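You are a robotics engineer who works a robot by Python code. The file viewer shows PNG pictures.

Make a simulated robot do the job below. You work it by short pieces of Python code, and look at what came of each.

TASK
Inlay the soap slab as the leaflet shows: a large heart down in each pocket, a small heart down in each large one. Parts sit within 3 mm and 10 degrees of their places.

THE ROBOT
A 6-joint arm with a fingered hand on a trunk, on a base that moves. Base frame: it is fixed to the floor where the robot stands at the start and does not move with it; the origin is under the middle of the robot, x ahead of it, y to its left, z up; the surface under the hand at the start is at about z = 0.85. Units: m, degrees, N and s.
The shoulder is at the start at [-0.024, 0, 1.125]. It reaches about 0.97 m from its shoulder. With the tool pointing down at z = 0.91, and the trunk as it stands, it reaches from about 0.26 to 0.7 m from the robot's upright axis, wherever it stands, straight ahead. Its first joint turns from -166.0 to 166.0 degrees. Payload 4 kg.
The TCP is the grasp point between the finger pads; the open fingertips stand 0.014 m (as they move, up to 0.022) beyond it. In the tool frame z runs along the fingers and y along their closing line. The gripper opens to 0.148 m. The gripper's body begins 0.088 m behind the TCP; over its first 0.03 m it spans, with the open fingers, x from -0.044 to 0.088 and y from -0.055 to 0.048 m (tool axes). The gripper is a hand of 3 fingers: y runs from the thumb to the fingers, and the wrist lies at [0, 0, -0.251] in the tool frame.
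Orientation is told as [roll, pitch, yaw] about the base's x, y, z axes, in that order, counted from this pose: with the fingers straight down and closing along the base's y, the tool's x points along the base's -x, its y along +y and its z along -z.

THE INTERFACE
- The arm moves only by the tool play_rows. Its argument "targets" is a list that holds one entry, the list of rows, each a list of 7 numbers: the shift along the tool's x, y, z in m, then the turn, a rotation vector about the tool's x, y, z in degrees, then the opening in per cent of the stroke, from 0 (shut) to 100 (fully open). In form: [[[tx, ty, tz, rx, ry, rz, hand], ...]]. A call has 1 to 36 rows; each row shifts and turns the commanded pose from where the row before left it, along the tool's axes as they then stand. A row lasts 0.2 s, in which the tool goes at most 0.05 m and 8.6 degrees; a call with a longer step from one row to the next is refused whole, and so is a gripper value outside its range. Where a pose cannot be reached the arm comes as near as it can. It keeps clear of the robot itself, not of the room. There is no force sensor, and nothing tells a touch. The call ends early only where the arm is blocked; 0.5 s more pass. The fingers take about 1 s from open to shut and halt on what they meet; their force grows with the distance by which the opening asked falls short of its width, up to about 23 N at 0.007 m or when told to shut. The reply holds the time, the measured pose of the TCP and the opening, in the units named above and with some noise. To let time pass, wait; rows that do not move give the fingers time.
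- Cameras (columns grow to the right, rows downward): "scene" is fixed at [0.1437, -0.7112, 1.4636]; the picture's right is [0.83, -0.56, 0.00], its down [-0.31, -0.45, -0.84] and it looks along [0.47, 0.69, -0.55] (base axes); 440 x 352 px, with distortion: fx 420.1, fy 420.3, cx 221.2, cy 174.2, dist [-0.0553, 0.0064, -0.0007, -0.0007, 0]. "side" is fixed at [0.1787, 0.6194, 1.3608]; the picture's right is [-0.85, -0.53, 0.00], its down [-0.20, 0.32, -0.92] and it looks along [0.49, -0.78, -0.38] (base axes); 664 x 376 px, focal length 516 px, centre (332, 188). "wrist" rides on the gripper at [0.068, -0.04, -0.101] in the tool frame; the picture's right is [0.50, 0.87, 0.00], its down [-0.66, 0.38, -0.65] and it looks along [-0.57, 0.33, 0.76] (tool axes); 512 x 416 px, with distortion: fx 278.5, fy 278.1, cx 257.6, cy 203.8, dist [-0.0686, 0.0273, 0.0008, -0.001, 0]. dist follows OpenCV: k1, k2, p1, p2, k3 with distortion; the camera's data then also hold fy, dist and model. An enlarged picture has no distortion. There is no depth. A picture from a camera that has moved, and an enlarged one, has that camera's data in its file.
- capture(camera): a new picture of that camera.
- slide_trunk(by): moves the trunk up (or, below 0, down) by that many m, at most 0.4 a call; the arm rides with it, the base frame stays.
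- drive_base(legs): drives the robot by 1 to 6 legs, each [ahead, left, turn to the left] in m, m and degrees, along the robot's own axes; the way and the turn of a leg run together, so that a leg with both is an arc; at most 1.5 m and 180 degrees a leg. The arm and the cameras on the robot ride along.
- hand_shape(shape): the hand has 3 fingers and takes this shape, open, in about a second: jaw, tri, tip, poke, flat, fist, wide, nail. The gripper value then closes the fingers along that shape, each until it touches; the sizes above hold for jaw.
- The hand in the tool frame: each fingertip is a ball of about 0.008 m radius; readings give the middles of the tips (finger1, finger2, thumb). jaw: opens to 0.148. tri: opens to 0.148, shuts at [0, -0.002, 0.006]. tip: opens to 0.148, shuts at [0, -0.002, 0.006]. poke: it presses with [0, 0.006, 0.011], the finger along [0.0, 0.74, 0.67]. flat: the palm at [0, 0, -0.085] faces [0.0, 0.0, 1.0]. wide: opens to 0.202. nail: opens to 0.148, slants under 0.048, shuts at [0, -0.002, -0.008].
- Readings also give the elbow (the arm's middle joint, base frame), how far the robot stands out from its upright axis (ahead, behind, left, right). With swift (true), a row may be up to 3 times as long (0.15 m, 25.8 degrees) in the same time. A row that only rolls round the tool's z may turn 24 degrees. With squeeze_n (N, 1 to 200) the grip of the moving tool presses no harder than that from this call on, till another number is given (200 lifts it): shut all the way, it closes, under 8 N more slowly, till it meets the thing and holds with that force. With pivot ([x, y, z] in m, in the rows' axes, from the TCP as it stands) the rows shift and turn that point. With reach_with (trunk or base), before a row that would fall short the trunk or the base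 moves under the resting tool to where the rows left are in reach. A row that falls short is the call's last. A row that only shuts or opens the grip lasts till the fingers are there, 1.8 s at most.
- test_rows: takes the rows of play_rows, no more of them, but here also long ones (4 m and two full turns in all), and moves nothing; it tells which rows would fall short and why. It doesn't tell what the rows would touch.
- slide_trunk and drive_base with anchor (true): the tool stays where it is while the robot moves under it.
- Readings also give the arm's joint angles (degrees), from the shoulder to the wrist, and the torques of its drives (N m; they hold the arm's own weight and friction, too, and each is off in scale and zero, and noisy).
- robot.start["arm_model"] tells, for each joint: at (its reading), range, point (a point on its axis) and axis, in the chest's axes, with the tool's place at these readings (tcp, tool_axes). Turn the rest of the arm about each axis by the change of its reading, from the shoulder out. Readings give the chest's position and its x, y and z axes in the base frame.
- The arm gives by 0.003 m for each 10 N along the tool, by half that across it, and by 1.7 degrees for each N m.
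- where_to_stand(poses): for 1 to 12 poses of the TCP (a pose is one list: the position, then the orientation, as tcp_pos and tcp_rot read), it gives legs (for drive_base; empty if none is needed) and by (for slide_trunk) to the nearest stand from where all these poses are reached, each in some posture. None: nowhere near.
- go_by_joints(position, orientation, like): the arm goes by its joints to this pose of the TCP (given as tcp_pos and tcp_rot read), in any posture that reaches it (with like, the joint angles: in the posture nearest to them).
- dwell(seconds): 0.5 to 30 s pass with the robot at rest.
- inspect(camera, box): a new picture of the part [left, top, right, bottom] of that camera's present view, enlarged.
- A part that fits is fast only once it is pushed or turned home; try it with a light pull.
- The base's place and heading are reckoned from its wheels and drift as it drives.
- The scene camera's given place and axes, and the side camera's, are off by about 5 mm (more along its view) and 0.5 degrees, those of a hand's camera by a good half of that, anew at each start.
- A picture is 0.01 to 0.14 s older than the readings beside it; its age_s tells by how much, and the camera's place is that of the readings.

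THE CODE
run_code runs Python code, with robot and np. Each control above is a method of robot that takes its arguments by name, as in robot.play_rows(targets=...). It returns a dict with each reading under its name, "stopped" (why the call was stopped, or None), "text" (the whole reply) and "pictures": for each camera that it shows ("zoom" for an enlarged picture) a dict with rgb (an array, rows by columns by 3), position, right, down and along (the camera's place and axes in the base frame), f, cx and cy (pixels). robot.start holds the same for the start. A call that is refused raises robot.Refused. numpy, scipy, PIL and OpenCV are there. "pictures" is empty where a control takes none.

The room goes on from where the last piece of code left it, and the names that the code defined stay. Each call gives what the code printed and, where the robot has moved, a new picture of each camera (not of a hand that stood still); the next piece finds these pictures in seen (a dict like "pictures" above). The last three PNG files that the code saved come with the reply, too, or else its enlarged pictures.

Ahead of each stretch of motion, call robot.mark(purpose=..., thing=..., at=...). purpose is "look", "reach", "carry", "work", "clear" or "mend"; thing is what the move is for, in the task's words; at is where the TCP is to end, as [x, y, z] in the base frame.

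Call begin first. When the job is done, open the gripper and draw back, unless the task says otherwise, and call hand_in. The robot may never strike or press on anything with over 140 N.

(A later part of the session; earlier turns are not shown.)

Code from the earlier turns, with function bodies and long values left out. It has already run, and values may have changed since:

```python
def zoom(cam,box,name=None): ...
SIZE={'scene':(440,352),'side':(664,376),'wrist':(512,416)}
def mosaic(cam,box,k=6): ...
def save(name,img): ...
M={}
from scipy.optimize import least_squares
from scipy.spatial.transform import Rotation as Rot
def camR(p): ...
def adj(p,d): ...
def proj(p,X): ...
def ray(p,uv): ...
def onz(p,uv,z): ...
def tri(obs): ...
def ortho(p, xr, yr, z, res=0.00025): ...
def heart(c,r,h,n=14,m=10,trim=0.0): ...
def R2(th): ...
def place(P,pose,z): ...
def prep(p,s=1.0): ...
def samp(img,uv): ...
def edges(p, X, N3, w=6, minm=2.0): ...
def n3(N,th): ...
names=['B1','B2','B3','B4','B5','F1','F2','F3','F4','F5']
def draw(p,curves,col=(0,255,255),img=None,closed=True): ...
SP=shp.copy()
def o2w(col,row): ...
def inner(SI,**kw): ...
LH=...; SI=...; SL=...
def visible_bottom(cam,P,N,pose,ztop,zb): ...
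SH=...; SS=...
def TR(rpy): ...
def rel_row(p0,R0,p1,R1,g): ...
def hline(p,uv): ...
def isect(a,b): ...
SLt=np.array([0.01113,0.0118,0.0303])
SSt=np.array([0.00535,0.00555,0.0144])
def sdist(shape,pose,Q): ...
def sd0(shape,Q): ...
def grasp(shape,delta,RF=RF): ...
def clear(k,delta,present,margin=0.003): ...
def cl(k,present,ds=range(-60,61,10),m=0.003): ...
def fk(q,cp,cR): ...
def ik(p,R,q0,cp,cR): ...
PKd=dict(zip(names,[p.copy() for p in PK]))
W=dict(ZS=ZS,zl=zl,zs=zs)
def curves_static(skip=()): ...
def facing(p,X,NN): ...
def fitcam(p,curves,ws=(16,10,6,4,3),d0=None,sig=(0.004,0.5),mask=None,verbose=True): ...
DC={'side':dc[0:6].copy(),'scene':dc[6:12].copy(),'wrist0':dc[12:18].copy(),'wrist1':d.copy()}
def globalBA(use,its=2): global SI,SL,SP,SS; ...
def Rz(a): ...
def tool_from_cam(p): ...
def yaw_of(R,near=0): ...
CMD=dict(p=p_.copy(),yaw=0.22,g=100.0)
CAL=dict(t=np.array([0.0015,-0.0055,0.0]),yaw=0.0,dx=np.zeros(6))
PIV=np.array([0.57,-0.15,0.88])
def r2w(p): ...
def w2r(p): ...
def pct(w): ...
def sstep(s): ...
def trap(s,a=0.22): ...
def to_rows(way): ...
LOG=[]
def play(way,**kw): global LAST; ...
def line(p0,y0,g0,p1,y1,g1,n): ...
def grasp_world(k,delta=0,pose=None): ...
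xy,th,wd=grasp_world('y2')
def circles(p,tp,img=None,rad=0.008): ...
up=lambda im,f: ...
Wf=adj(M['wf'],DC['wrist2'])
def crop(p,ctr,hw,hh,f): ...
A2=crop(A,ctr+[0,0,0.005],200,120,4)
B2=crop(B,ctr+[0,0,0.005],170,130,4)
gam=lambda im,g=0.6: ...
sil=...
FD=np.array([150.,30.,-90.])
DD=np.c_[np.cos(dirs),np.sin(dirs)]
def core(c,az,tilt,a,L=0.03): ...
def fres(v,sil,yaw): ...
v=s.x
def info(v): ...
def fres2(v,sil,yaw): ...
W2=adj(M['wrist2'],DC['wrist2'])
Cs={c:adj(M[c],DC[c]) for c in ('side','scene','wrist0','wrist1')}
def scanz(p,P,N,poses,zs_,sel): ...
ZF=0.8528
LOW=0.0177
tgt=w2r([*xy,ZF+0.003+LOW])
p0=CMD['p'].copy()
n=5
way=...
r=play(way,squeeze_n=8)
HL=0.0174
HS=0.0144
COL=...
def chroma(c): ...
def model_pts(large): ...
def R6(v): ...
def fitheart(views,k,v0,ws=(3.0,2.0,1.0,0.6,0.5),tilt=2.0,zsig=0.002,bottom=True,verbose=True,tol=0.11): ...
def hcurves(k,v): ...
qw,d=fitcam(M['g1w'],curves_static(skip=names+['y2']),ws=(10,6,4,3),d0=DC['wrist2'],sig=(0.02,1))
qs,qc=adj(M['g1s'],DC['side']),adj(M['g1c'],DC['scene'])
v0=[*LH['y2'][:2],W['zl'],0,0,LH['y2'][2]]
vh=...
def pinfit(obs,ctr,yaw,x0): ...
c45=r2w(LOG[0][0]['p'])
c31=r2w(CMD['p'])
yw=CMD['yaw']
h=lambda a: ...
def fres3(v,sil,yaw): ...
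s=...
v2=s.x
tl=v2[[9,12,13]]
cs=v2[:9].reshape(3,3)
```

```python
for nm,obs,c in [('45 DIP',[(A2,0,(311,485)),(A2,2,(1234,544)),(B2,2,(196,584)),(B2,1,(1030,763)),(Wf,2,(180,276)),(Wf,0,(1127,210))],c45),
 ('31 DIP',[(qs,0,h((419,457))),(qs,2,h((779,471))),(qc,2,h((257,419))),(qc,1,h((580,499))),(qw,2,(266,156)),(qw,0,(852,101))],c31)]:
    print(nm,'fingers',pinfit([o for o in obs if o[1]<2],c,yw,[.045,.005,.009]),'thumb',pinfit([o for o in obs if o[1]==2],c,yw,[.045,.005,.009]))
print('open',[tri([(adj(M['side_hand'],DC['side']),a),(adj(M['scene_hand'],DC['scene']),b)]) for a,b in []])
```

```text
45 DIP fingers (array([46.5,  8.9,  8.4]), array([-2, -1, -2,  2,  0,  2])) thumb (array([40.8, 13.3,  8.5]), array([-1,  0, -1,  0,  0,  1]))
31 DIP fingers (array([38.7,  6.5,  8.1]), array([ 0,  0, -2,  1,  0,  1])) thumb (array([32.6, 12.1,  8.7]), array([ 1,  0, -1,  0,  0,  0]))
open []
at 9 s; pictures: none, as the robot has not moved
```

```python
def sdv(shape,pose,Q):
    c,r,h=shape; q=(Q-np.array(pose[:2]))@R2(pose[2]); u,v=q[:,0],abs(q[:,1])
    d=np.hypot(h,c); ang=np.arctan2(c,h)+np.arcsin(r/d); L=np.sqrt(d*d-r*r)
    s=(u+h)*np.cos(ang)+v*np.sin(ang); n=-(u+h)*np.sin(ang)+v*np.cos(ang)
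    return np.where(s<0,np.hypot(u+h,v),np.where(s<L,n,np.hypot(u,v-c)-r))
def fib(n):
    i=np.arange(n)+0.5; z=1-2*i/n; a=i*2.399963; r=np.sqrt(1-z*z); return np.c_[r*np.cos(a),r*np.sin(a),z]
FB=fib(160); FB2=fib(50); _hc={}
def handpts(w):
    key=round(w*2000)
    if key in _hc: return _hc[key]
    out=[]
    for i in range(3):
        tau=np.radians((46+(45-w*1e3)*0.55) if i<2 else (26+(45-w*1e3)*0.33)); ax=np.array([np.sin(tau),0,np.cos(tau)]); o=np.array([np.cos(tau),0,-np.sin(tau)]); y=np.array([0,1.,0])
        ball=np.array([w/2+0.0085,0,-0.006]); c=ball+0.0026*o
        P=[c+0.0103*FB[FB@ax<0.1]]; a=np.linspace(0,2*np.pi,20,endpoint=False)
        for l in (0.004,0.008,0.012,0.016): P.append(c+l*ax+0.0103*(np.cos(a)[:,None]*o+np.sin(a)[:,None]*y))
        dip=ball+0.0215*ax; pip=np.array([0.0566+(w-0.045)*0.3,0,0.039]); base=np.array([0.036,0,0.088])
        for t in np.linspace(0,1,5): P.append(dip+(pip-dip)*t+(0.0095+0.002*t)*FB2)
        for t in np.linspace(0.25,1,4): P.append(pip+(base-pip)*t+0.011*FB2)
        out.append(np.vstack(P)@Rz(FD[i]).T)
    out.append(np.array([0.088,0,0.108])@Rz(210).T+0.021*FB2); out.append(np.array([0,0,0.125])+np.array([.055,.055,.04])*FB)
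    _hc[key]=np.vstack(out); return _hc[key]
STATE={k:(LH[k].copy(),W['zl']) for k in LH}; STATE.update({k:(SH[k].copy(),W['zs']) for k in SH})
BOXC=np.array([0.5568,0.0442]); BOXA=np.radians(-4.24)
def prism(hd,z,top): dz=z-top; return np.where((hd>0)&(dz>0),np.hypot(hd,dz),np.maximum(hd,dz))
def sdbox(Q,c,a,hx,hy):
    q=abs((Q-c)@R2(a))-[hx,hy]; return np.hypot(*np.maximum(q,0).T)+np.minimum(q.max(1),0)
def clearance(X,state,skip=(),slab=True):
    out=[]; Q=X[:,:2]; z=X[:,2]
    for k,(po,top) in state.items():
        if k in skip: continue
        m=(z<top+0.03)&(abs(Q[:,0]-po[0])<0.06)&(abs(Q[:,1]-po[1])<0.06)
        if m.any(): out.append((prism(sdv(SLt if k in LH else SSt,po,Q[m]),z[m],top).min(),k))
    if slab: out.append((prism(sdbox(Q,BOXC,BOXA,0.0965,0.1735),z,0.8945).min(),'box'))
    for c in ((0.615,-0.421),(0.423,-0.408)): out.append((prism(np.hypot(*(Q-c).T)-0.004,z,0.944).min(),'stud'))
    out.append((prism(sdbox(Q,np.array([0.513,-0.53]),BOXA,0.115,0.125),z,0.866).min(),'plate'))
    q=(Q-[0.807,-0.178])@R2(BOXA); dl=(-q[:,0]*0.875+(z-0.85)*0.484); out.append((np.hypot(np.maximum(dl,0),np.maximum(-q[:,1]-0.005,0)).min(),'leaflet'))
    q=(Q-[0.783,-0.409])@R2(BOXA); dl=(-q[:,0]*0.875+(z-0.85)*0.484); out.append((np.hypot(np.maximum(dl,0),np.maximum(q[:,1]-0.005,0)).min(),'leaflet2'))
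    tr=sdbox(Q,np.array([0.604,-0.2745]),np.radians(-3.8),0.192,0.110); out.append((prism(abs(tr+0.002)-0.003,z,0.858).min(),'rim'))
    out.sort(); return out
def handw(p,yaw,w): return handpts(w)@Rz(yaw).T+p
def gclear(k,delta,fi,state,pose=None,z=None,margin=0.003,slab=True,skip=()):
    xy,th,wd=grasp_world(k,delta,pose); z=z or (ZF+LOW+(0.003 if k in LH else 0.0015))
    X=np.vstack([handw(np.r_[xy,z],th-FD[fi],wd+m) for m in (0,2*margin)])
    c=clearance(X,state,skip=(k,)+tuple(skip),slab=slab)[0]; return round(float(c[0])*1e3,1),c[1]
stt={k:v for k,v in STATE.items() if k!='y2'}
for k in LH:
    if k in('blue','y2'): continue
    print(k,[gclear(k,0,fi,stt) for fi in range(3)])
sm_={k:v for k,v in STATE.items() if k in SH or k=='blue'}
for k in ('p1','p2','o1','o2','g1','g2','y1'):
    st2={**sm_,k:STATE[k]}
    best=sorted([(gclear(k,d,fi,st2),d,fi) for d in range(-50,51,10) for fi in range(3)],reverse=True)[:7]; print(k,'only smalls left',[gclear(k,0,fi,st2) for fi in range(3)],best)
for k in SH:
    if k in('gs','ys'): continue
    best=sorted([(gclear(k,d,fi,sm_),d,fi) for d in range(-60,51,10) for fi in range(3)],reverse=True)[:5]; print(k,[gclear(k,0,fi,sm_) for fi in range(3)],best)
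```

```text
g1 [(2.0, 'p1'), (2.0, 'p1'), (3.9, 'w1')]
y1 [(0.4, 'rim'), (0.3, 'rim'), (0.4, 'rim')]
p1 [(-1.8, 'w3'), (-3.1, 'w3'), (-3.1, 'w3')]
v1 [(4.9, 'p2'), (4.9, 'p2'), (5.8, 'p1')]
o1 [(2.0, 'w2'), (2.0, 'w2'), (4.8, 'w2')]
p2 [(-5.5, 'r4'), (-5.5, 'r4'), (-4.5, 'r4')]
g2 [(2.2, 'b2'), (2.2, 'b2'), (5.0, 'b2')]
o2 [(3.8, 'w2'), (4.4, 'w2'), (3.8, 'w2')]
v2 [(3.6, 'rim'), (3.6, 'rim'), (4.1, 'rim')]
p1 only smalls left [(-1.8, 'w3'), (-3.1, 'w3'), (-3.1, 'w3')] [((8.9, 'r1'), -50, 2), ((8.8, 'r1'), -50, 1), ((8.8, 'r1'), -50, 0), ((7.5, 'w3'), -40, 0), ((6.7, 'w3'), -40, 2), ((6.7, 'w3'), -40, 1), ((4.4, 'w3'), 20, 1)]
p2 only smalls left [(-5.5, 'r4'), (-5.5, 'r4'), (-4.5, 'r4')] [((-0.7, 'rim'), -50, 1), ((-1.4, 'rim'), -50, 2), ((-1.4, 'rim'), -50, 0), ((-1.8, 'rim'), -20, 1), ((-1.8, 'rim'), -40, 1), ((-1.9, 'rim'), -30, 1), ((-2.3, 'rim'), -20, 2)]
o1 only smalls left [(2.0, 'w2'), (2.0, 'w2'), (4.8, 'w2')] [((10.1, 'rim'), 30, 2), ((9.9, 'blue'), 20, 2), ((9.4, 'w2'), 20, 1), ((9.4, 'w2'), 20, 0), ((9.0, 'rim'), 30, 1), ((9.0, 'rim'), 30, 0), ((6.8, 'w2'), 10, 2)]
o2 only smalls left [(3.8, 'w2'), (4.4, 'w2'), (3.8, 'w2')] [((5.0, 'rim'), -10, 1), ((4.9, 'rim'), -10, 2), ((4.9, 'rim'), -10, 0), ((4.4, 'w2'), 0, 1), ((3.8, 'w2'), 0, 2), ((3.8, 'w2'), 0, 0), ((1.6, 'rim'), -20, 1)]
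g1 only smalls left [(3.9, 'w1'), (5.2, 'w1'), (3.9, 'w1')] [((16.2, 'w1'), -20, 1), ((16.0, 'w1'), -20, 2), ((16.0, 'w1'), -20, 0), ((14.1, 'w3'), -30, 2), ((12.9, 'b1'), -30, 1), ((12.9, 'b1'), -30, 0), ((10.3, 'w1'), -10, 1)]
g2 only smalls left [(2.2, 'b2'), (2.2, 'b2'), (5.0, 'b2')] [((7.0, 'b2'), 10, 2), ((6.0, 'r4'), 20, 1), ((5.0, 'b2'), 0, 2), ((4.8, 'r4'), 30, 1), ((4.7, 'b2'), 10, 1), ((4.7, 'b2'), 10, 0), ((2.5, 'r4'), 20, 2)]
y1 only smalls left [(0.4, 'rim'), (0.3, 'rim'), (0.4, 'rim')] [((3.7, 'blue'), -40, 0), ((1.4, 'w3'), -40, 2), ((1.4, 'w3'), -40, 1), ((1.3, 'rim'), -50, 0), ((1.2, 'blue'), -10, 0), ((0.8, 'w3'), -50, 2), ((0.8, 'w3'), -50, 1)]
w1 [(-2.7, 'rim'), (-2.7, 'rim'), (-2.3, 'rim')] [((0.2, 'rim'), -60, 0), ((-0.0, 'rim'), -60, 2), ((-0.0, 'rim'), -60, 1), ((-1.5, 'rim'), 50, 2), ((-1.6, 'rim'), -50, 1)]
b1 [(-4.5, 'r1'), (-4.5, 'r1'), (-3.7, 'r1')] [((-2.3, 'rim'), -30, 1), ((-2.5, 'rim'), -30, 2), ((-2.5, 'rim'), -30, 0), ((-2.6, 'rim'), -50, 2), ((-2.6, 'rim'), -60, 2)]
r1 [(-2.1, 'b1'), (-1.3, 'b1'), (-2.1, 'b1')] [((-0.3, 'rim'), 10, 1), ((-0.7, 'rim'), 20, 2), ((-0.7, 'rim'), 20, 0), ((-0.9, 'rim'), 10, 2), ((-0.9, 'rim'), 10, 0)]
r2 [(-2.3, 'rim'), (-3.0, 'rim'), (-3.0, 'rim')] [((-2.2, 'rim'), 30, 0), ((-2.3, 'rim'), 0, 0), ((-2.4, 'rim'), 20, 0), ((-2.5, 'rim'), 40, 0), ((-2.5, 'rim'), -60, 1)]
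r3 [(3.4, 'rim'), (2.4, 'gs'), (2.4, 'gs')] [((10.8, 'rim'), -30, 0), ((8.3, 'rim'), -40, 2), ((7.9, 'rim'), -20, 0), ((7.5, 'gs'), -30, 2), ((7.5, 'gs'), -30, 1)]
r4 [(-10.6, 'gs'), (-9.7, 'gs'), (-9.7, 'gs')] [((7.5, 'gs'), -60, 0), ((6.4, 'r3'), -60, 2), ((6.4, 'r3'), -60, 1), ((5.4, 'gs'), 50, 2), ((5.4, 'gs'), 50, 1)]
b2 [(0.0, 'gs'), (0.0, 'gs'), (2.2, 'gs')] [((9.5, 'gs'), 30, 2), ((9.5, 'gs'), 30, 1), ((9.5, 'gs'), 30, 0), ((8.9, 'gs'), 20, 2), ((8.7, 'gs'), 20, 1)]
w2 [(5.9, 'rim'), (4.4, 'rim'), (4.4, 'rim')] [((7.7, 'rim'), -10, 1), ((6.7, 'rim'), -10, 2), ((6.7, 'rim'), -10, 0), ((5.9, 'rim'), 0, 0), ((4.9, 'rim'), -20, 1)]
w3 [(-6.2, 'blue'), (-4.3, 'blue'), (-6.2, 'blue')] [((6.9, 'blue'), -30, 1), ((6.5, 'blue'), -30, 2), ((6.5, 'blue'), -30, 0), ((6.4, 'blue'), -40, 2), ((6.4, 'blue'), -40, 1)]
w4 [(-2.8, 'rim'), (-2.8, 'rim'), (-2.4, 'rim')] [((-1.5, 'rim'), 30, 2), ((-1.7, 'rim'), 20, 2), ((-2.1, 'rim'), 40, 2), ((-2.3, 'rim'), 30, 1), ((-2.3, 'rim'), 30, 0)]
at 9 s; pictures: none, as the robot has not moved
```

```python
def arch(p1,y1,ztop,g1=None,n_up=4,n_dn=4,ta=2.0,ov=2.0,vmax=0.04,gspan=(0.1,0.7),pre=None):
    p0,y0,g0=(CMD['p'].copy(),CMD['yaw'],CMD['g']) if pre is None else pre; p1=np.array(p1); g1=g0 if g1 is None else g1
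    D=np.linalg.norm((p1-p0)[:2]); acc=2.0
    Ttr=max(D/vmax+acc,abs(y1-y0)/8.3+acc,5); n=int(np.ceil(ta+Ttr-ov+n_dn)); Ttr=n-n_dn+ov-ta
    way=[]
    for t in range(1,n+1):
        a=float(trap((t-ta)/Ttr,acc/Ttr)); z=p0[2]+(ztop-p0[2])*sstep(t/n_up)+(p1[2]-ztop)*sstep((t-(n-n_dn))/n_dn)
        b=float(sstep(((t-ta)/Ttr-gspan[0])/(gspan[1]-gspan[0])))
        way.append((np.r_[p0[:2]+(p1-p0)[:2]*a,z],y0+(y1-y0)*a,g0+(g1-g0)*b))
    return way
def checkpath(way,skip=(),held=None,w=None,start=None):
    prev=start or (CMD['p'],CMD['yaw'],CMD['g']); res=[]
    for cur in way:
        best=(1,'')
        for a in (0.33,0.67,1):
            p=r2w(prev[0]+(cur[0]-prev[0])*a); y=prev[1]+(cur[1]-prev[1])*a+CAL['yaw']; ww=w if w is not None else (prev[2]+(cur[2]-prev[2])*a)*0.00148
            X=handw(p,y,ww)
            if held is not None: X=np.r_[X,held@Rz(y).T+p]
            best=min(best,clearance(X,STATE,skip=skip)[0])
        res.append(f'{best[0]*1e3:.0f}{best[1]}'); prev=cur
    print('clear',' '.join(res))
def inhand(v):
    Rh=Rz(CMD['yaw']+CAL['yaw']); return Rh.T@(v[:3]-r2w(CMD['p'])),Rh.T@R6(v)
def held_pts(k,ih):
    P,_=heart(*(SLt if k in LH else SSt),n=10,m=5); return np.c_[P,np.full(len(P),-(HL if k in LH else HS))]@ih[1].T+ih[0]
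def place_pose(k,ih,pose,zbot,near):
    H=HL if k in LH else HS; y=np.degrees(pose[2]-np.arctan2(ih[1][1,0],ih[1][0,0])); y=near+(y-near+180)%360-180
    cu=np.array([-0.007 if k in LH else -0.003,0,0]); b=Rz(y)@(ih[0]+ih[1]@(cu+[0,0,-H]))
    return w2r(np.r_[pose[:2]+R2(pose[2])@cu[:2],zbot]-b),y-CAL['yaw']
IH=inhand(vh); print(IH[0]*1e3)
p1,y1=place_pose('y2',IH,PKd['F5'],W['ZS']+0.005,-60); print(p1,y1)
way=arch(p1,y1,0.94,n_up=4,ta=2.3,n_dn=3,ov=1.5); checkpath(way,skip=('y2',),held=held_pts('y2',IH),w=0.031)
rows=np.array(to_rows(way)); print(len(rows),np.linalg.norm(rows[:,:3],axis=1).max(),abs(rows[:,5]).max())
```

```text
[ 6.42797786  4.05668803 -2.54149148]
[ 0.50646221 -0.07649121  0.91734652] -60.046325281499605
clear 5rim 12r3 29r3 40box 30box 26box 26box 25box 25box 20box 9box 3box
12 0.02297361474026499 7.245283604859168
at 9 s; pictures: none, as the robot has not moved
```

```python
robot.mark(purpose='carry',thing='large yellow heart',at=[float(p1[0]),float(p1[1]),float(p1[2]-0.008)])
r=play(way); print(r['fingertips'])
HE=[]   # hand-eye pairs
def pred_wrist(p):
    # given (robot frame) wrist camera -> world, by the present calibration
    q=adj(p,CAL['dx']); Rw=Rz(CAL['yaw']); q['position']=r2w(q['position'])
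    for a in('right','down','along'): q[a]=Rw@q[a]
    return q
def add_he(p,q,wt=1.0): HE.append((np.array(p['position']),camR(p),q['position'].copy(),camR(q),wt))
def solve_he(verbose=True):
    def f(v):
        r=[]
        for pp,Rp,pq,Rq,wt in HE:
            P_=PIV+Rz(v[2])@(pp+Rp@v[3:6]-PIV)+[v[0],v[1],0]; R_=Rz(v[2])@Rp@Rot.from_rotvec(v[6:9]).as_matrix()
            dr=Rot.from_matrix(Rq@R_.T).as_rotvec(); L=0.14*Rq[:,2]
            r+=list((pq-P_+np.cross(dr,L))/0.0002*wt)+list(dr/np.radians(0.1)*wt)
        return np.array(r)
    s=least_squares(f,np.r_[CAL['t'][:2],CAL['yaw'],CAL['dx']],x_scale=[1e-3,1e-3,.1]+[1e-3]*6,loss='soft_l1')
    CAL.update(t=np.r_[s.x[:2],0],yaw=s.x[2],dx=s.x[3:])
    if verbose: print('HE t',(s.x[:2]*1e3).round(2),'yaw',s.x[2].round(3),(s.x[3:6]*1e3).round(2),np.degrees(s.x[6:]).round(2),'last res mm',(s.fun[-6:-3]*0.2).round(2),'rms',(np.std(s.fun.reshape(-1,6)[:,:3])*0.2).round(2))
add_he(M['wrist1'],adj(M['wrist1'],DC['wrist1']),0.5); add_he(M['wrist2'],W2); add_he(M['g1w'],qw); solve_he()
def held_guess(ih):
    Rh=Rz(CMD['yaw']+CAL['yaw']); Rm=Rh@ih[1]; yw=np.arctan2(Rm[1,0],Rm[0,0]); rv=Rot.from_matrix(Rm@Rz(-np.degrees(yw))).as_rotvec()
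    return np.r_[r2w(CMD['p'])+Rh@ih[0],rv[:2],yw]
def fixview(cam,X,k=6):
    p=adj(robot.start['pictures'][cam],DC[cam]); u=proj(p,X); Wd,Hh=SIZE[cam]; tw,th=int(Wd/k),int(Hh/k)
    x=int(np.clip(u[0]-tw/2,0,Wd-tw)); y=int(np.clip(u[1]-th/2,0,Hh-th))
    return adj(robot.inspect(camera=cam,box=[x,y,x+tw,y+th])['pictures']['zoom'],DC[cam])
vg=held_guess(IH)
mw=mosaic('wrist',[60,20,460,330],k=3); q0=pred_wrist(mw)
qw,d=fitcam(q0,curves_static(skip=['y2','F5']),ws=(10,6,4,3),sig=(0.002,0.3))
qs,qc=fixview('side',vg[:3]),fixview('scene',vg[:3])
print('guess',(vg[:3]*1e3).round(2),np.degrees(vg[3:]).round(2),'pocket',PKd['F5'][:2]*1e3,np.degrees(PKd['F5'][2]))
for vs in ([qw],[qs,qc],[qw,qs,qc]): vh=fitheart(vs,'y2',vg)
pc=[place(heart(*SP,n=24)[0],PKd[n],W['ZS']) for n in names]
save('a.png',gam(draw(qw,pc,(255,0,255),draw(qw,hcurves('y2',vh)))))
save('b.png',gam(up(np.hstack([draw(q,pc,(255,0,255),draw(q,hcurves('y2',vh)))[:348] for q in (qs,qc)]),1.6)))
```

```text
t 12.1 err mm [-1.3 -1.2 -0.7] tilt [-0.2, -0.1] yaw err -0.15 width 0.0311 j7 -7.3
[[0.0189, 0.0106, 0.0049], [-0.0192, 0.0104, 0.0045], [-0.0001, -0.022, 0.0052]]
HE t [-2.19 -1.99] yaw 3.193 [ 2.85 -0.77  0.78] [-0.28 -1.88  2.43] last res mm [-0.04 -0.02 -0.6 ] rms 0.3
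fitcam n 102 med 0.57 [-0.82  0.36 -0.36] [0.08 0.29 0.22]
guess [507.19 -85.3  914.81] [  0.29   0.43 -26.03] pocket [512.43151224 -85.74105817] -29.22685614600591
y2 pos [504.18 -85.87 916.13] tilt [0.3 0. ] yaw -29.28 n [83] med mm 0.055 sd [0.17 0.1  0.24] [0.2 0.3 0.2]
y2 pos [510.02 -85.46 915.49] tilt [ 0.2 -2.3] yaw -23.57 n [38, 40] med mm 0.1 sd [0.08 0.05 0.05] [0.2 0.4 0.4]
y2 pos [504.18 -85.94 916.12] tilt [ 0.3 -0. ] yaw -29.43 n [75, 25, 14] med mm 0.066 sd [0.05 0.05 0.06] [0.2 0.2 0.2]
at 12 s; pictures: scene, wrist, side, a.png, b.png
```

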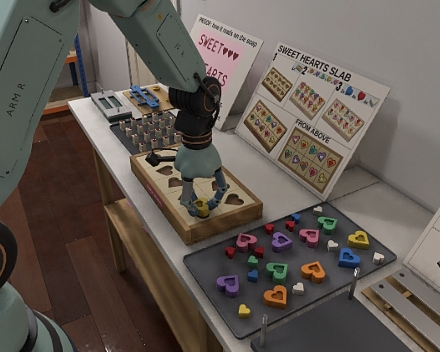

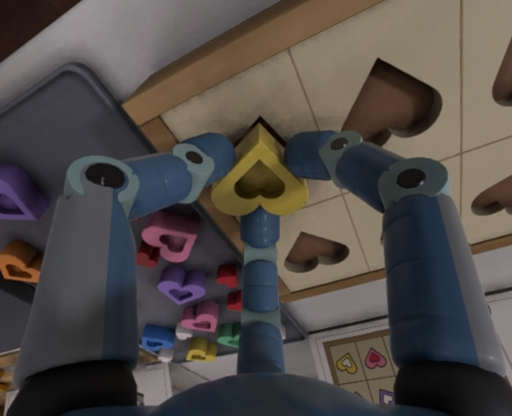

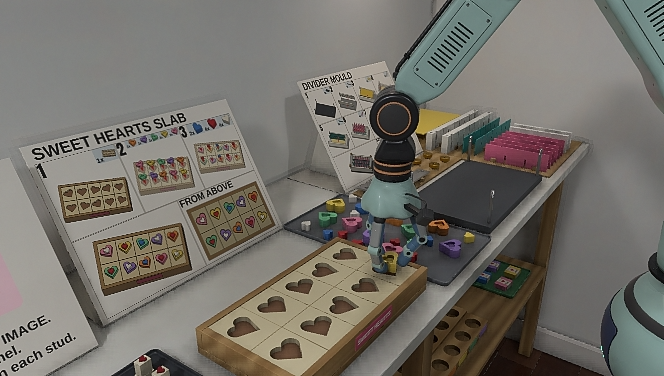

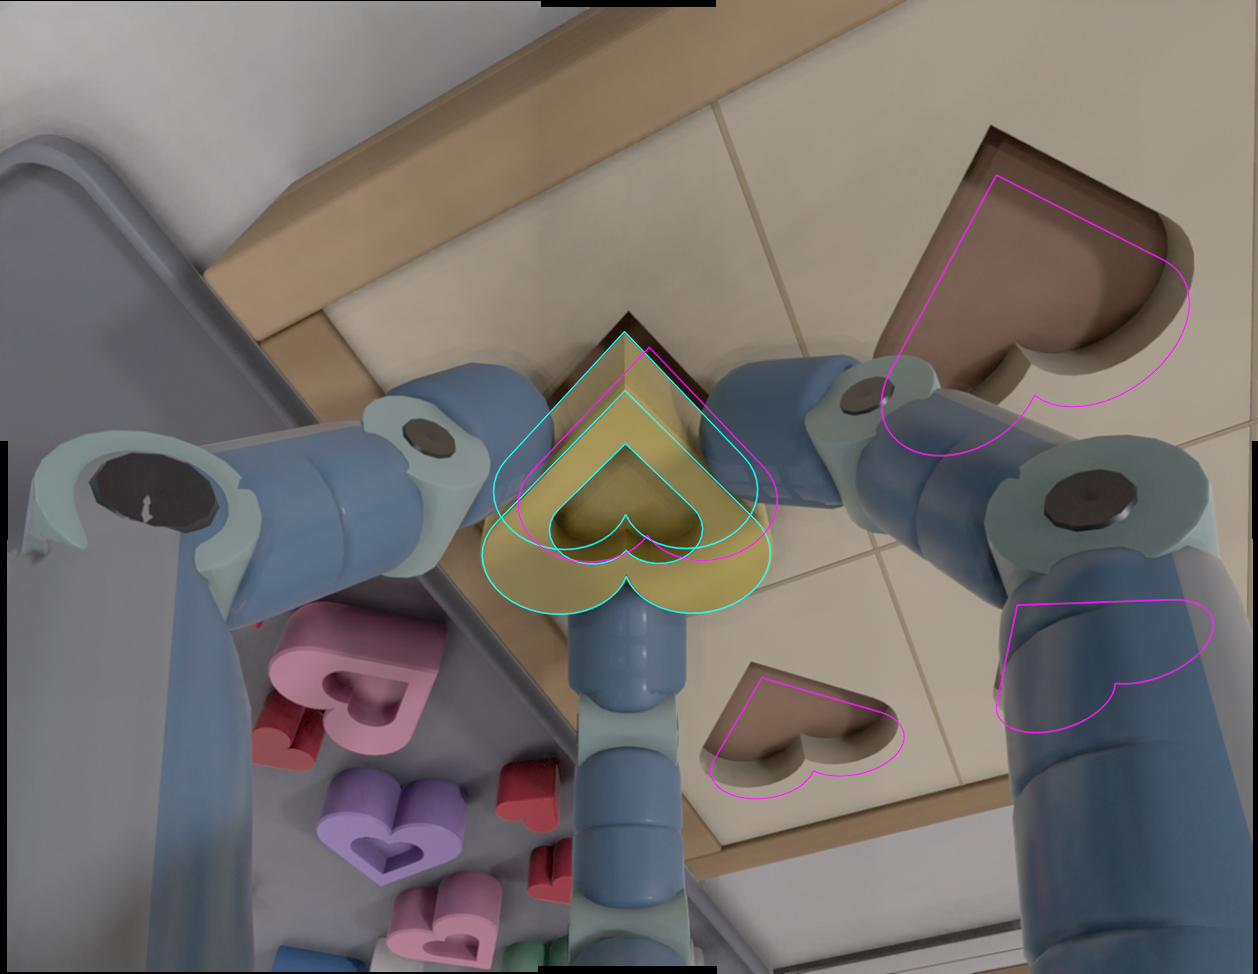

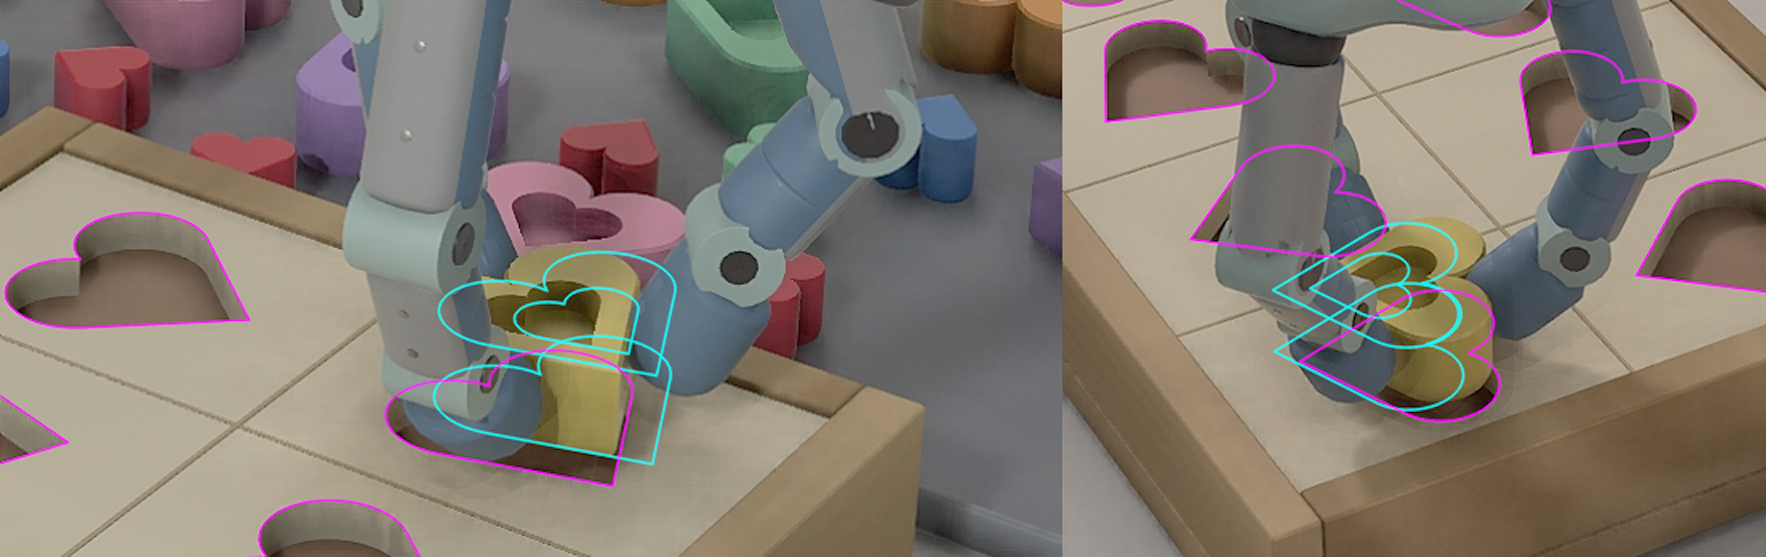

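```python
def solve_he(verbose=True):
    def f(v):
        r=[(v[2]+0.05)/0.1,(v[0]+0.00063)/0.0003,(v[1]+0.0058)/0.0003,*(v[3:6]/0.003),*(v[6:9]/np.radians(0.4)),0,0,0]
        for pp,Rp,pq,Rq,wt in HE:
            P_=PIV+Rz(v[2])@(pp+Rp@v[3:6]-PIV)+[v[0],v[1],0]; R_=Rz(v[2])@Rp@Rot.from_rotvec(v[6:9]).as_matrix()
            dr=Rot.from_matrix(Rq@R_.T).as_rotvec(); L=0.14*Rq[:,2]
            r+=list((pq-P_+np.cross(dr,L))/0.0003*wt)+list(dr/np.radians(0.1)*wt)
        return np.array(r)
    s=least_squares(f,np.r_[-0.0006,-0.0058,0,np.zeros(6)],x_scale=[1e-3,1e-3,.1]+[1e-3]*6,loss='soft_l1')
    CAL.update(t=np.r_[s.x[:2],0],yaw=s.x[2],dx=s.x[3:])
    if verbose: print('HE t',(s.x[:2]*1e3).round(2),'yaw',s.x[2].round(3),(s.x[3:6]*1e3).round(2),np.degrees(s.x[6:]).round(2),'last res mm',(s.fun[-6:-3]*0.3).round(2),'rms',(np.std(s.fun[12:].reshape(-1,6)[:,:3])*0.3).round(2))
solve_he()
vg=held_guess(IH); q0=pred_wrist(mw)
qw,d=fitcam(q0,curves_static(skip=['y2','F5']),ws=(10,6,4,3),sig=(0.002,0.3))
print('guess',(vg[:3]*1e3).round(2),np.degrees(vg[3:]).round(2),'pocket',PKd['F5'][:2]*1e3,np.degrees(PKd['F5'][2]))
for vs in ([qw],[qs,qc],[qw,qs,qc]): vh=fitheart(vs,'y2',vg,ws=(1.5,1,0.6,0.5))
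pt,Rt=tool_from_cam(mw); print((pt-CMD['p'])*1e3,yaw_of(Rt,CMD['yaw'])-CMD['yaw'])
save('a.png',gam(draw(qw,pc,(255,0,255),draw(qw,hcurves('y2',vh)))))
save('b.png',gam(up(np.hstack([draw(q,pc,(255,0,255),draw(q,hcurves('y2',vh)))[:348] for q in (qs,qc)]),1.6)))
```

```text
HE t [-0.6  -5.82] yaw -0.034 [-1.63  0.82  2.18] [-0.27  0.23  0.  ] last res mm [-0.04  0.06 -0.57] rms 0.3
fitcam n 289 med 0.17 [ 0.85 -1.16  0.37] [-0.1  -0.04  0.02]
guess [512.63 -85.82 914.81] [  0.31   0.41 -29.26] pocket [512.43151224 -85.74105817] -29.22685614600591
y2 pos [511.69 -86.13 914.87] tilt [-0.2  0.1] yaw -29.43 n [81] med mm 0.052 sd [0.17 0.1  0.24] [0.2 0.3 0.2]
y2 pos [511.5  -86.08 915.21] tilt [0.1 0.4] yaw -30.0 n [70, 74] med mm 0.05 sd [0.03 0.03 0.03] [0.1 0.1 0.2]
y2 pos [511.49 -86.05 915.21] tilt [0.  0.4] yaw -29.75 n [80, 67, 71] med mm 0.064 sd [0.03 0.03 0.02] [0.1 0.1 0.1]
[-0.63970831 -0.13392632  0.14163383] -0.08000706096555632
at 12 s; pictures: a.png, b.png
```

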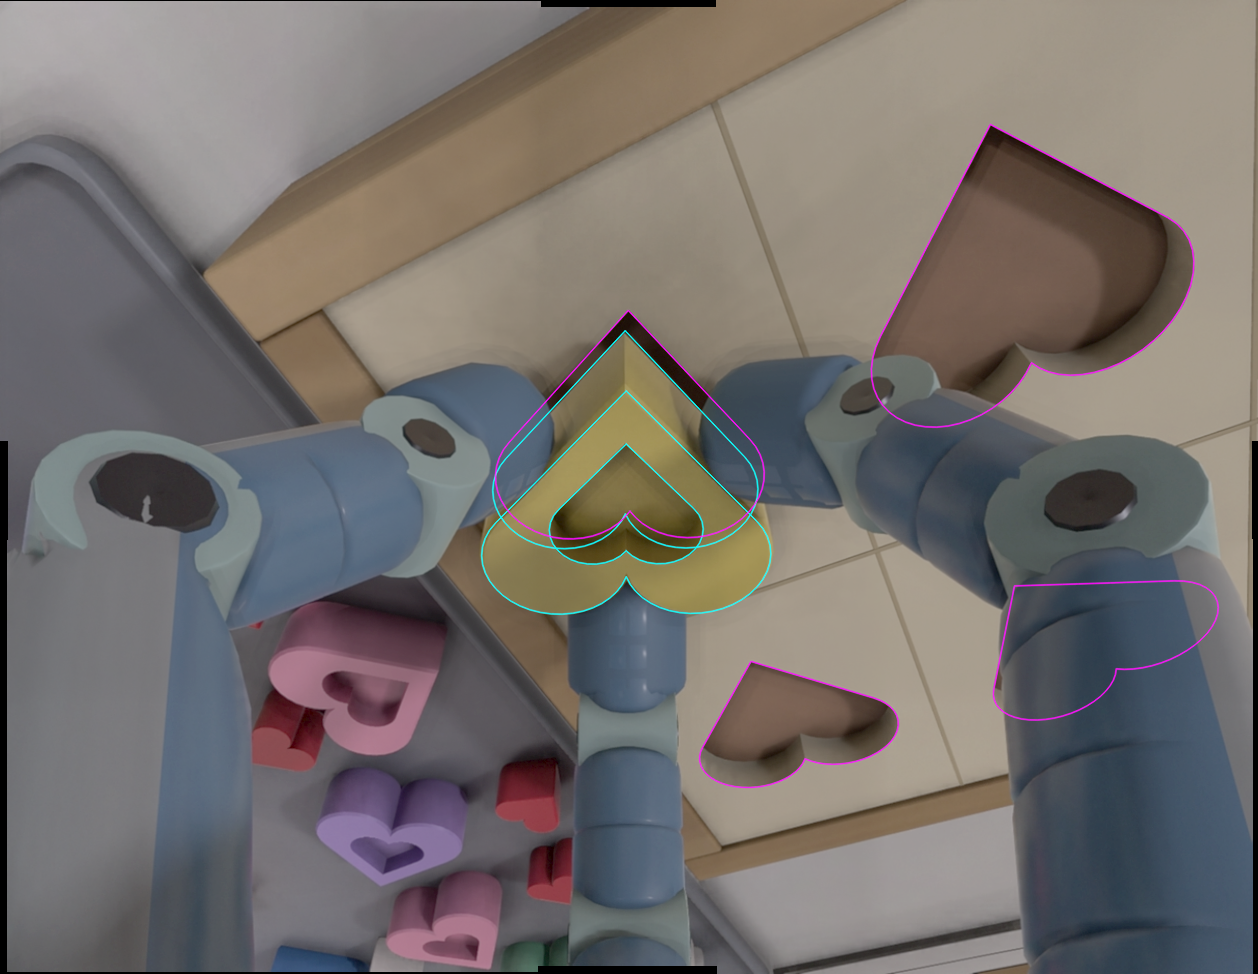

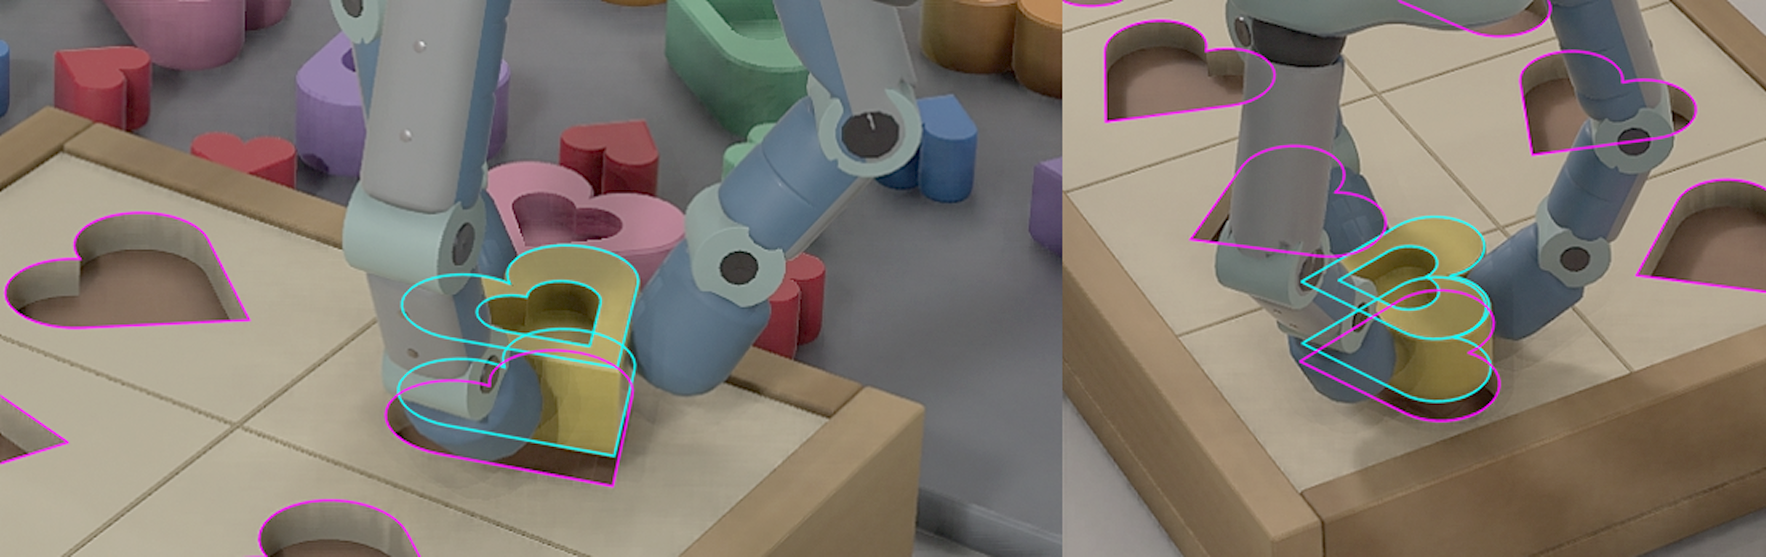

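```python
add_he(mw,qw); solve_he()
def lower(k,vh,pose,zbot,n=3):
    ih=inhand(vh); p1,y1=place_pose(k,ih,pose,zbot,CMD['yaw']); p0=CMD['p'].copy(); y0=CMD['yaw']
    print('correction mm',((p1-p0)*1e3).round(2),'deg',round(y1-y0,2))
    fz=[0.25,0.7,1.0] if n==3 else [0.15,0.45,0.8,1.0]; fx=[0.8,1,1] if n==3 else [0.7,1,1,1]
    return [(np.r_[p0[:2]+(p1-p0)[:2]*a,p0[2]+(p1-p0)[2]*b],y0+(y1-y0)*a,CMD['g']) for a,b in zip(fx,fz)],ih
way,IH=lower('y2',vh,PKd['F5'],W['ZS']-0.002)
r=play(way); print(r['fingertips'])
def measure(k,ih,skip,show=True,extra=(),pose=None,name='a.png'):
    vg=held_guess(ih)
    mw=mosaic('wrist',[60,20,460,330],k=3); q0=pred_wrist(mw)
    qw,d=fitcam(q0,scene_curves(skip),ws=(10,6,4,3),sig=(0.002,0.3))
    qs,qc=fixview('side',vg[:3]),fixview('scene',vg[:3])
    return vg,mw,qw,qs,qc
PLACED={}
def scene_curves(skip):
    out=[]; filled=set(PLACED.values())
    P,N=heart(*SP,trim=1)
    for n in names:
        if n not in skip and n not in filled: out.append((n,'pk',place(P,PKd[n],W['ZS']),n3(N,PKd[n][2])))
    small_in={PLACED[k] for k in PLACED if k in SH}
    for k,(po,top) in STATE.items():
        if k in skip: continue
        if k in LH:
            P,N=heart(*SL,trim=1); out.append((k,'out',place(P,po,top),n3(N,po[2])))
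            if PLACED.get(k) not in small_in: P,N=inner(SI,trim=1,n=8,m=6); out.append((k,'in',place(P,po,top),n3(N,po[2])))
        else:
            P,N=heart(*SS,trim=1,n=10,m=7); out.append((k,'out',place(P,po,top),n3(N,po[2])))
    return out
vg,mw,qw,qs,qc=measure('y2',IH,['y2','F5'])
print('guess',(vg[:3]*1e3).round(2),np.degrees(vg[3:]).round(2))
for vs in ([qw],[qs,qc],[qw,qs,qc]): vh=fitheart(vs,'y2',vg,ws=(1.5,1,0.6,0.5),bottom=False)
pt,Rt=tool_from_cam(mw); print((pt-CMD['p'])*1e3,yaw_of(Rt,CMD['yaw'])-CMD['yaw'])
save('a.png',gam(qw['rgb'][250:700,350:900]))
save('b.png',gam(up(np.hstack([q['rgb'][:348] for q in (qs,qc)]),1.6)))
```

```text
HE t [-0.7  -5.76] yaw -0.032 [-1.42  0.49  2.47] [-0.3   0.21  0.01] last res mm [-0.01  0.66 -0.49] rms 0.38
correction mm [ 1.04  0.26 -7.39] deg 0.53
t 13.1 err mm [-1.7 -1.3  0. ] tilt [-0.1, -0.1] yaw err -0.08 width 0.0311 j7 -7.7
[[0.0189, 0.0106, 0.0049], [-0.0192, 0.0104, 0.0045], [-0.0001, -0.022, 0.0052]]
fitcam n 256 med 0.18 [ 1.61 -0.37 -0.19] [0.09 0.08 0.02]
guess [512.57 -85.75 907.82] [ 2.000e-02  4.400e-01 -2.923e+01]
y2 pos [512.58 -85.13 908.41] tilt [0.6 0.8] yaw -28.74 n [68] med mm 0.039 sd [0.15 0.09 0.21] [0.2 0.2 0.2]
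y2 pos [513.09 -85.54 907.78] tilt [0.1 0.4] yaw -29.36 n [61, 58] med mm 0.057 sd [0.04 0.04 0.03] [0.1 0.1 0.2]
y2 pos [513.03 -85.44 907.77] tilt [0.  0.5] yaw -28.89 n [70, 64, 58] med mm 0.064 sd [0.02 0.03 0.02] [0.1 0.1 0.1]
[-0.51878778 -1.05002668 -0.24658254] -0.1836225069913766
at 13 s; pictures: scene, wrist, side, a.png, b.png
```

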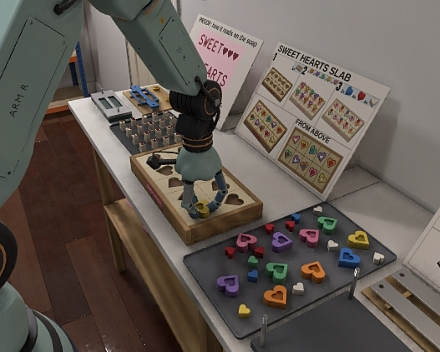

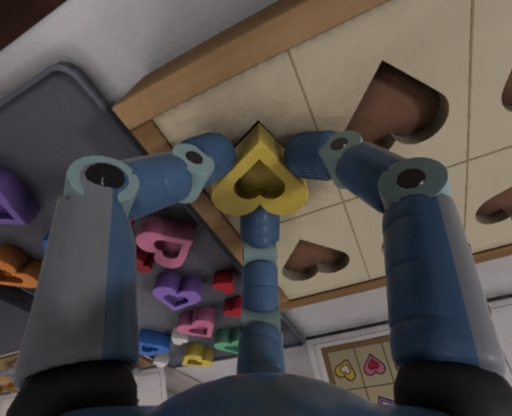

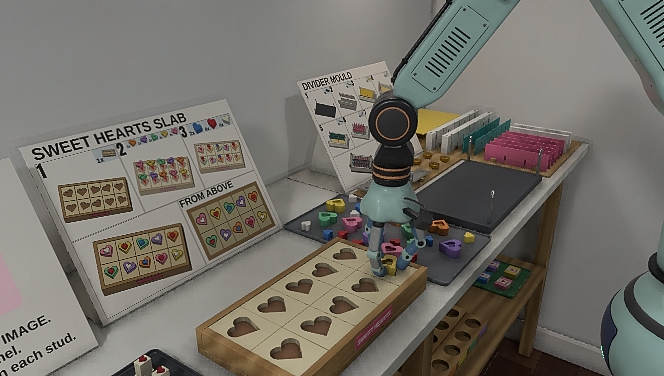

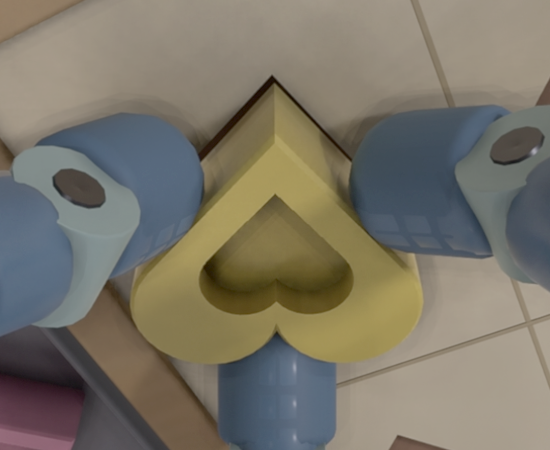

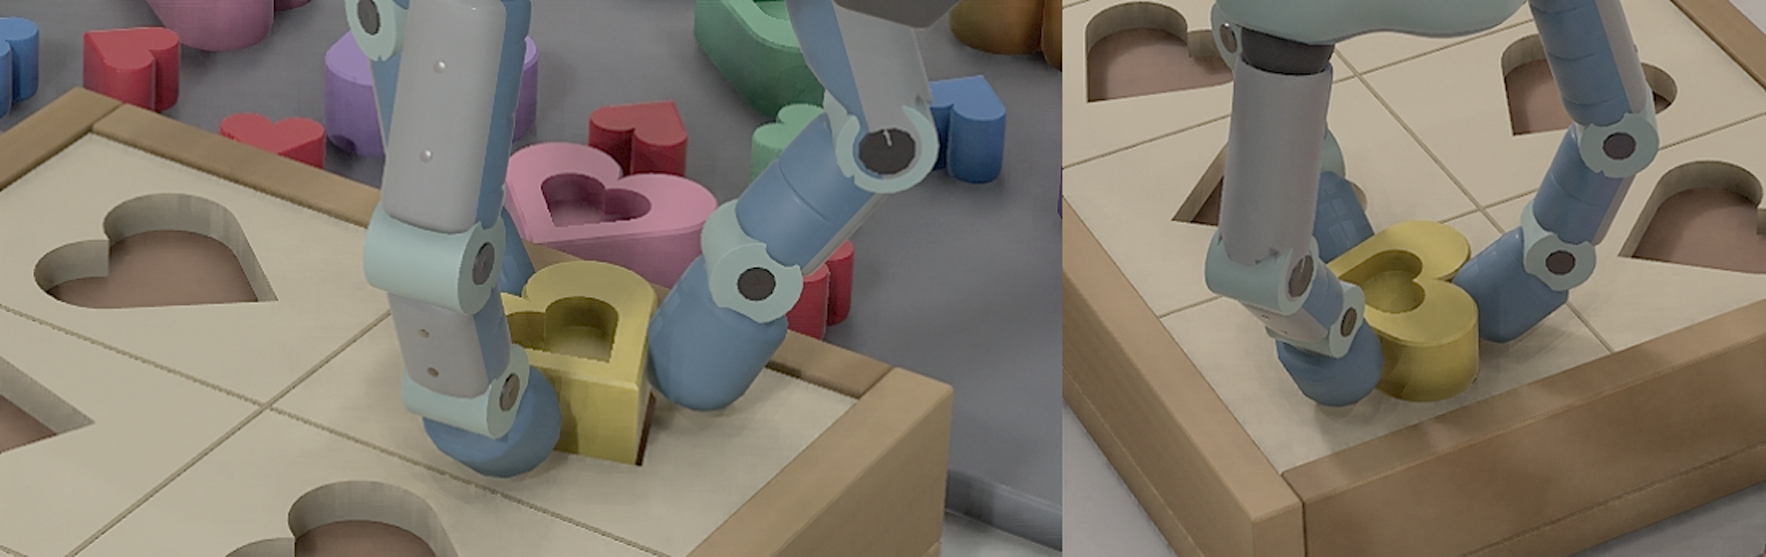

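```python
add_he(mw,qw); solve_he()
TA=np.radians(-3.8)
def strip(p,c,ang,L,z,half=0.02,res=0.0001):
    a=np.arange(-L/2,L/2,0.0005); b=np.arange(-half,half,res); e=np.array([np.cos(ang),np.sin(ang)]); n=np.array([-e[1],e[0]])
    Q=c+a[:,None,None]*e+b[None,:,None]*n; X=np.concatenate([Q,np.full(Q.shape[:2]+(1,),z)],-1)
    return samp(p['rgb'].astype(np.float32),proj(p,X)),b
imgs=[]
for nm,p in (('scene',Cs['scene']),('side',Cs['side']),('w1',Cs['wrist1']),('w2',W2)):
    im,b=strip(p,np.array([0.61,-0.168]),TA,0.40,0.857,res=0.0002); imgs.append(gam(im.clip(0,255),0.5))
for nm,p in (('scene',Cs['scene']),('side',Cs['side']),('w2',W2)):
    im,b=strip(p,np.array([0.60,-0.383]),TA,0.40,0.857,res=0.0002); imgs.append(gam(im.clip(0,255),0.5))
save('a.png',np.hstack(imgs))
save('b.png',gam(crop(W2,np.array([0.43,-0.165,0.856]),200,130,3)['rgb'],0.5))
save('c.png',gam(crop(Cs['side'],np.array([0.43,-0.165,0.856]),130,90,4)['rgb'],0.5))
```

```text
HE t [-0.81 -5.66] yaw -0.053 [-1.27  0.57  2.64] [-0.28  0.25 -0.01] last res mm [ 0.26  1.6  -0.14] rms 0.53
at 13 s; pictures: a.png, b.png, c.png
```

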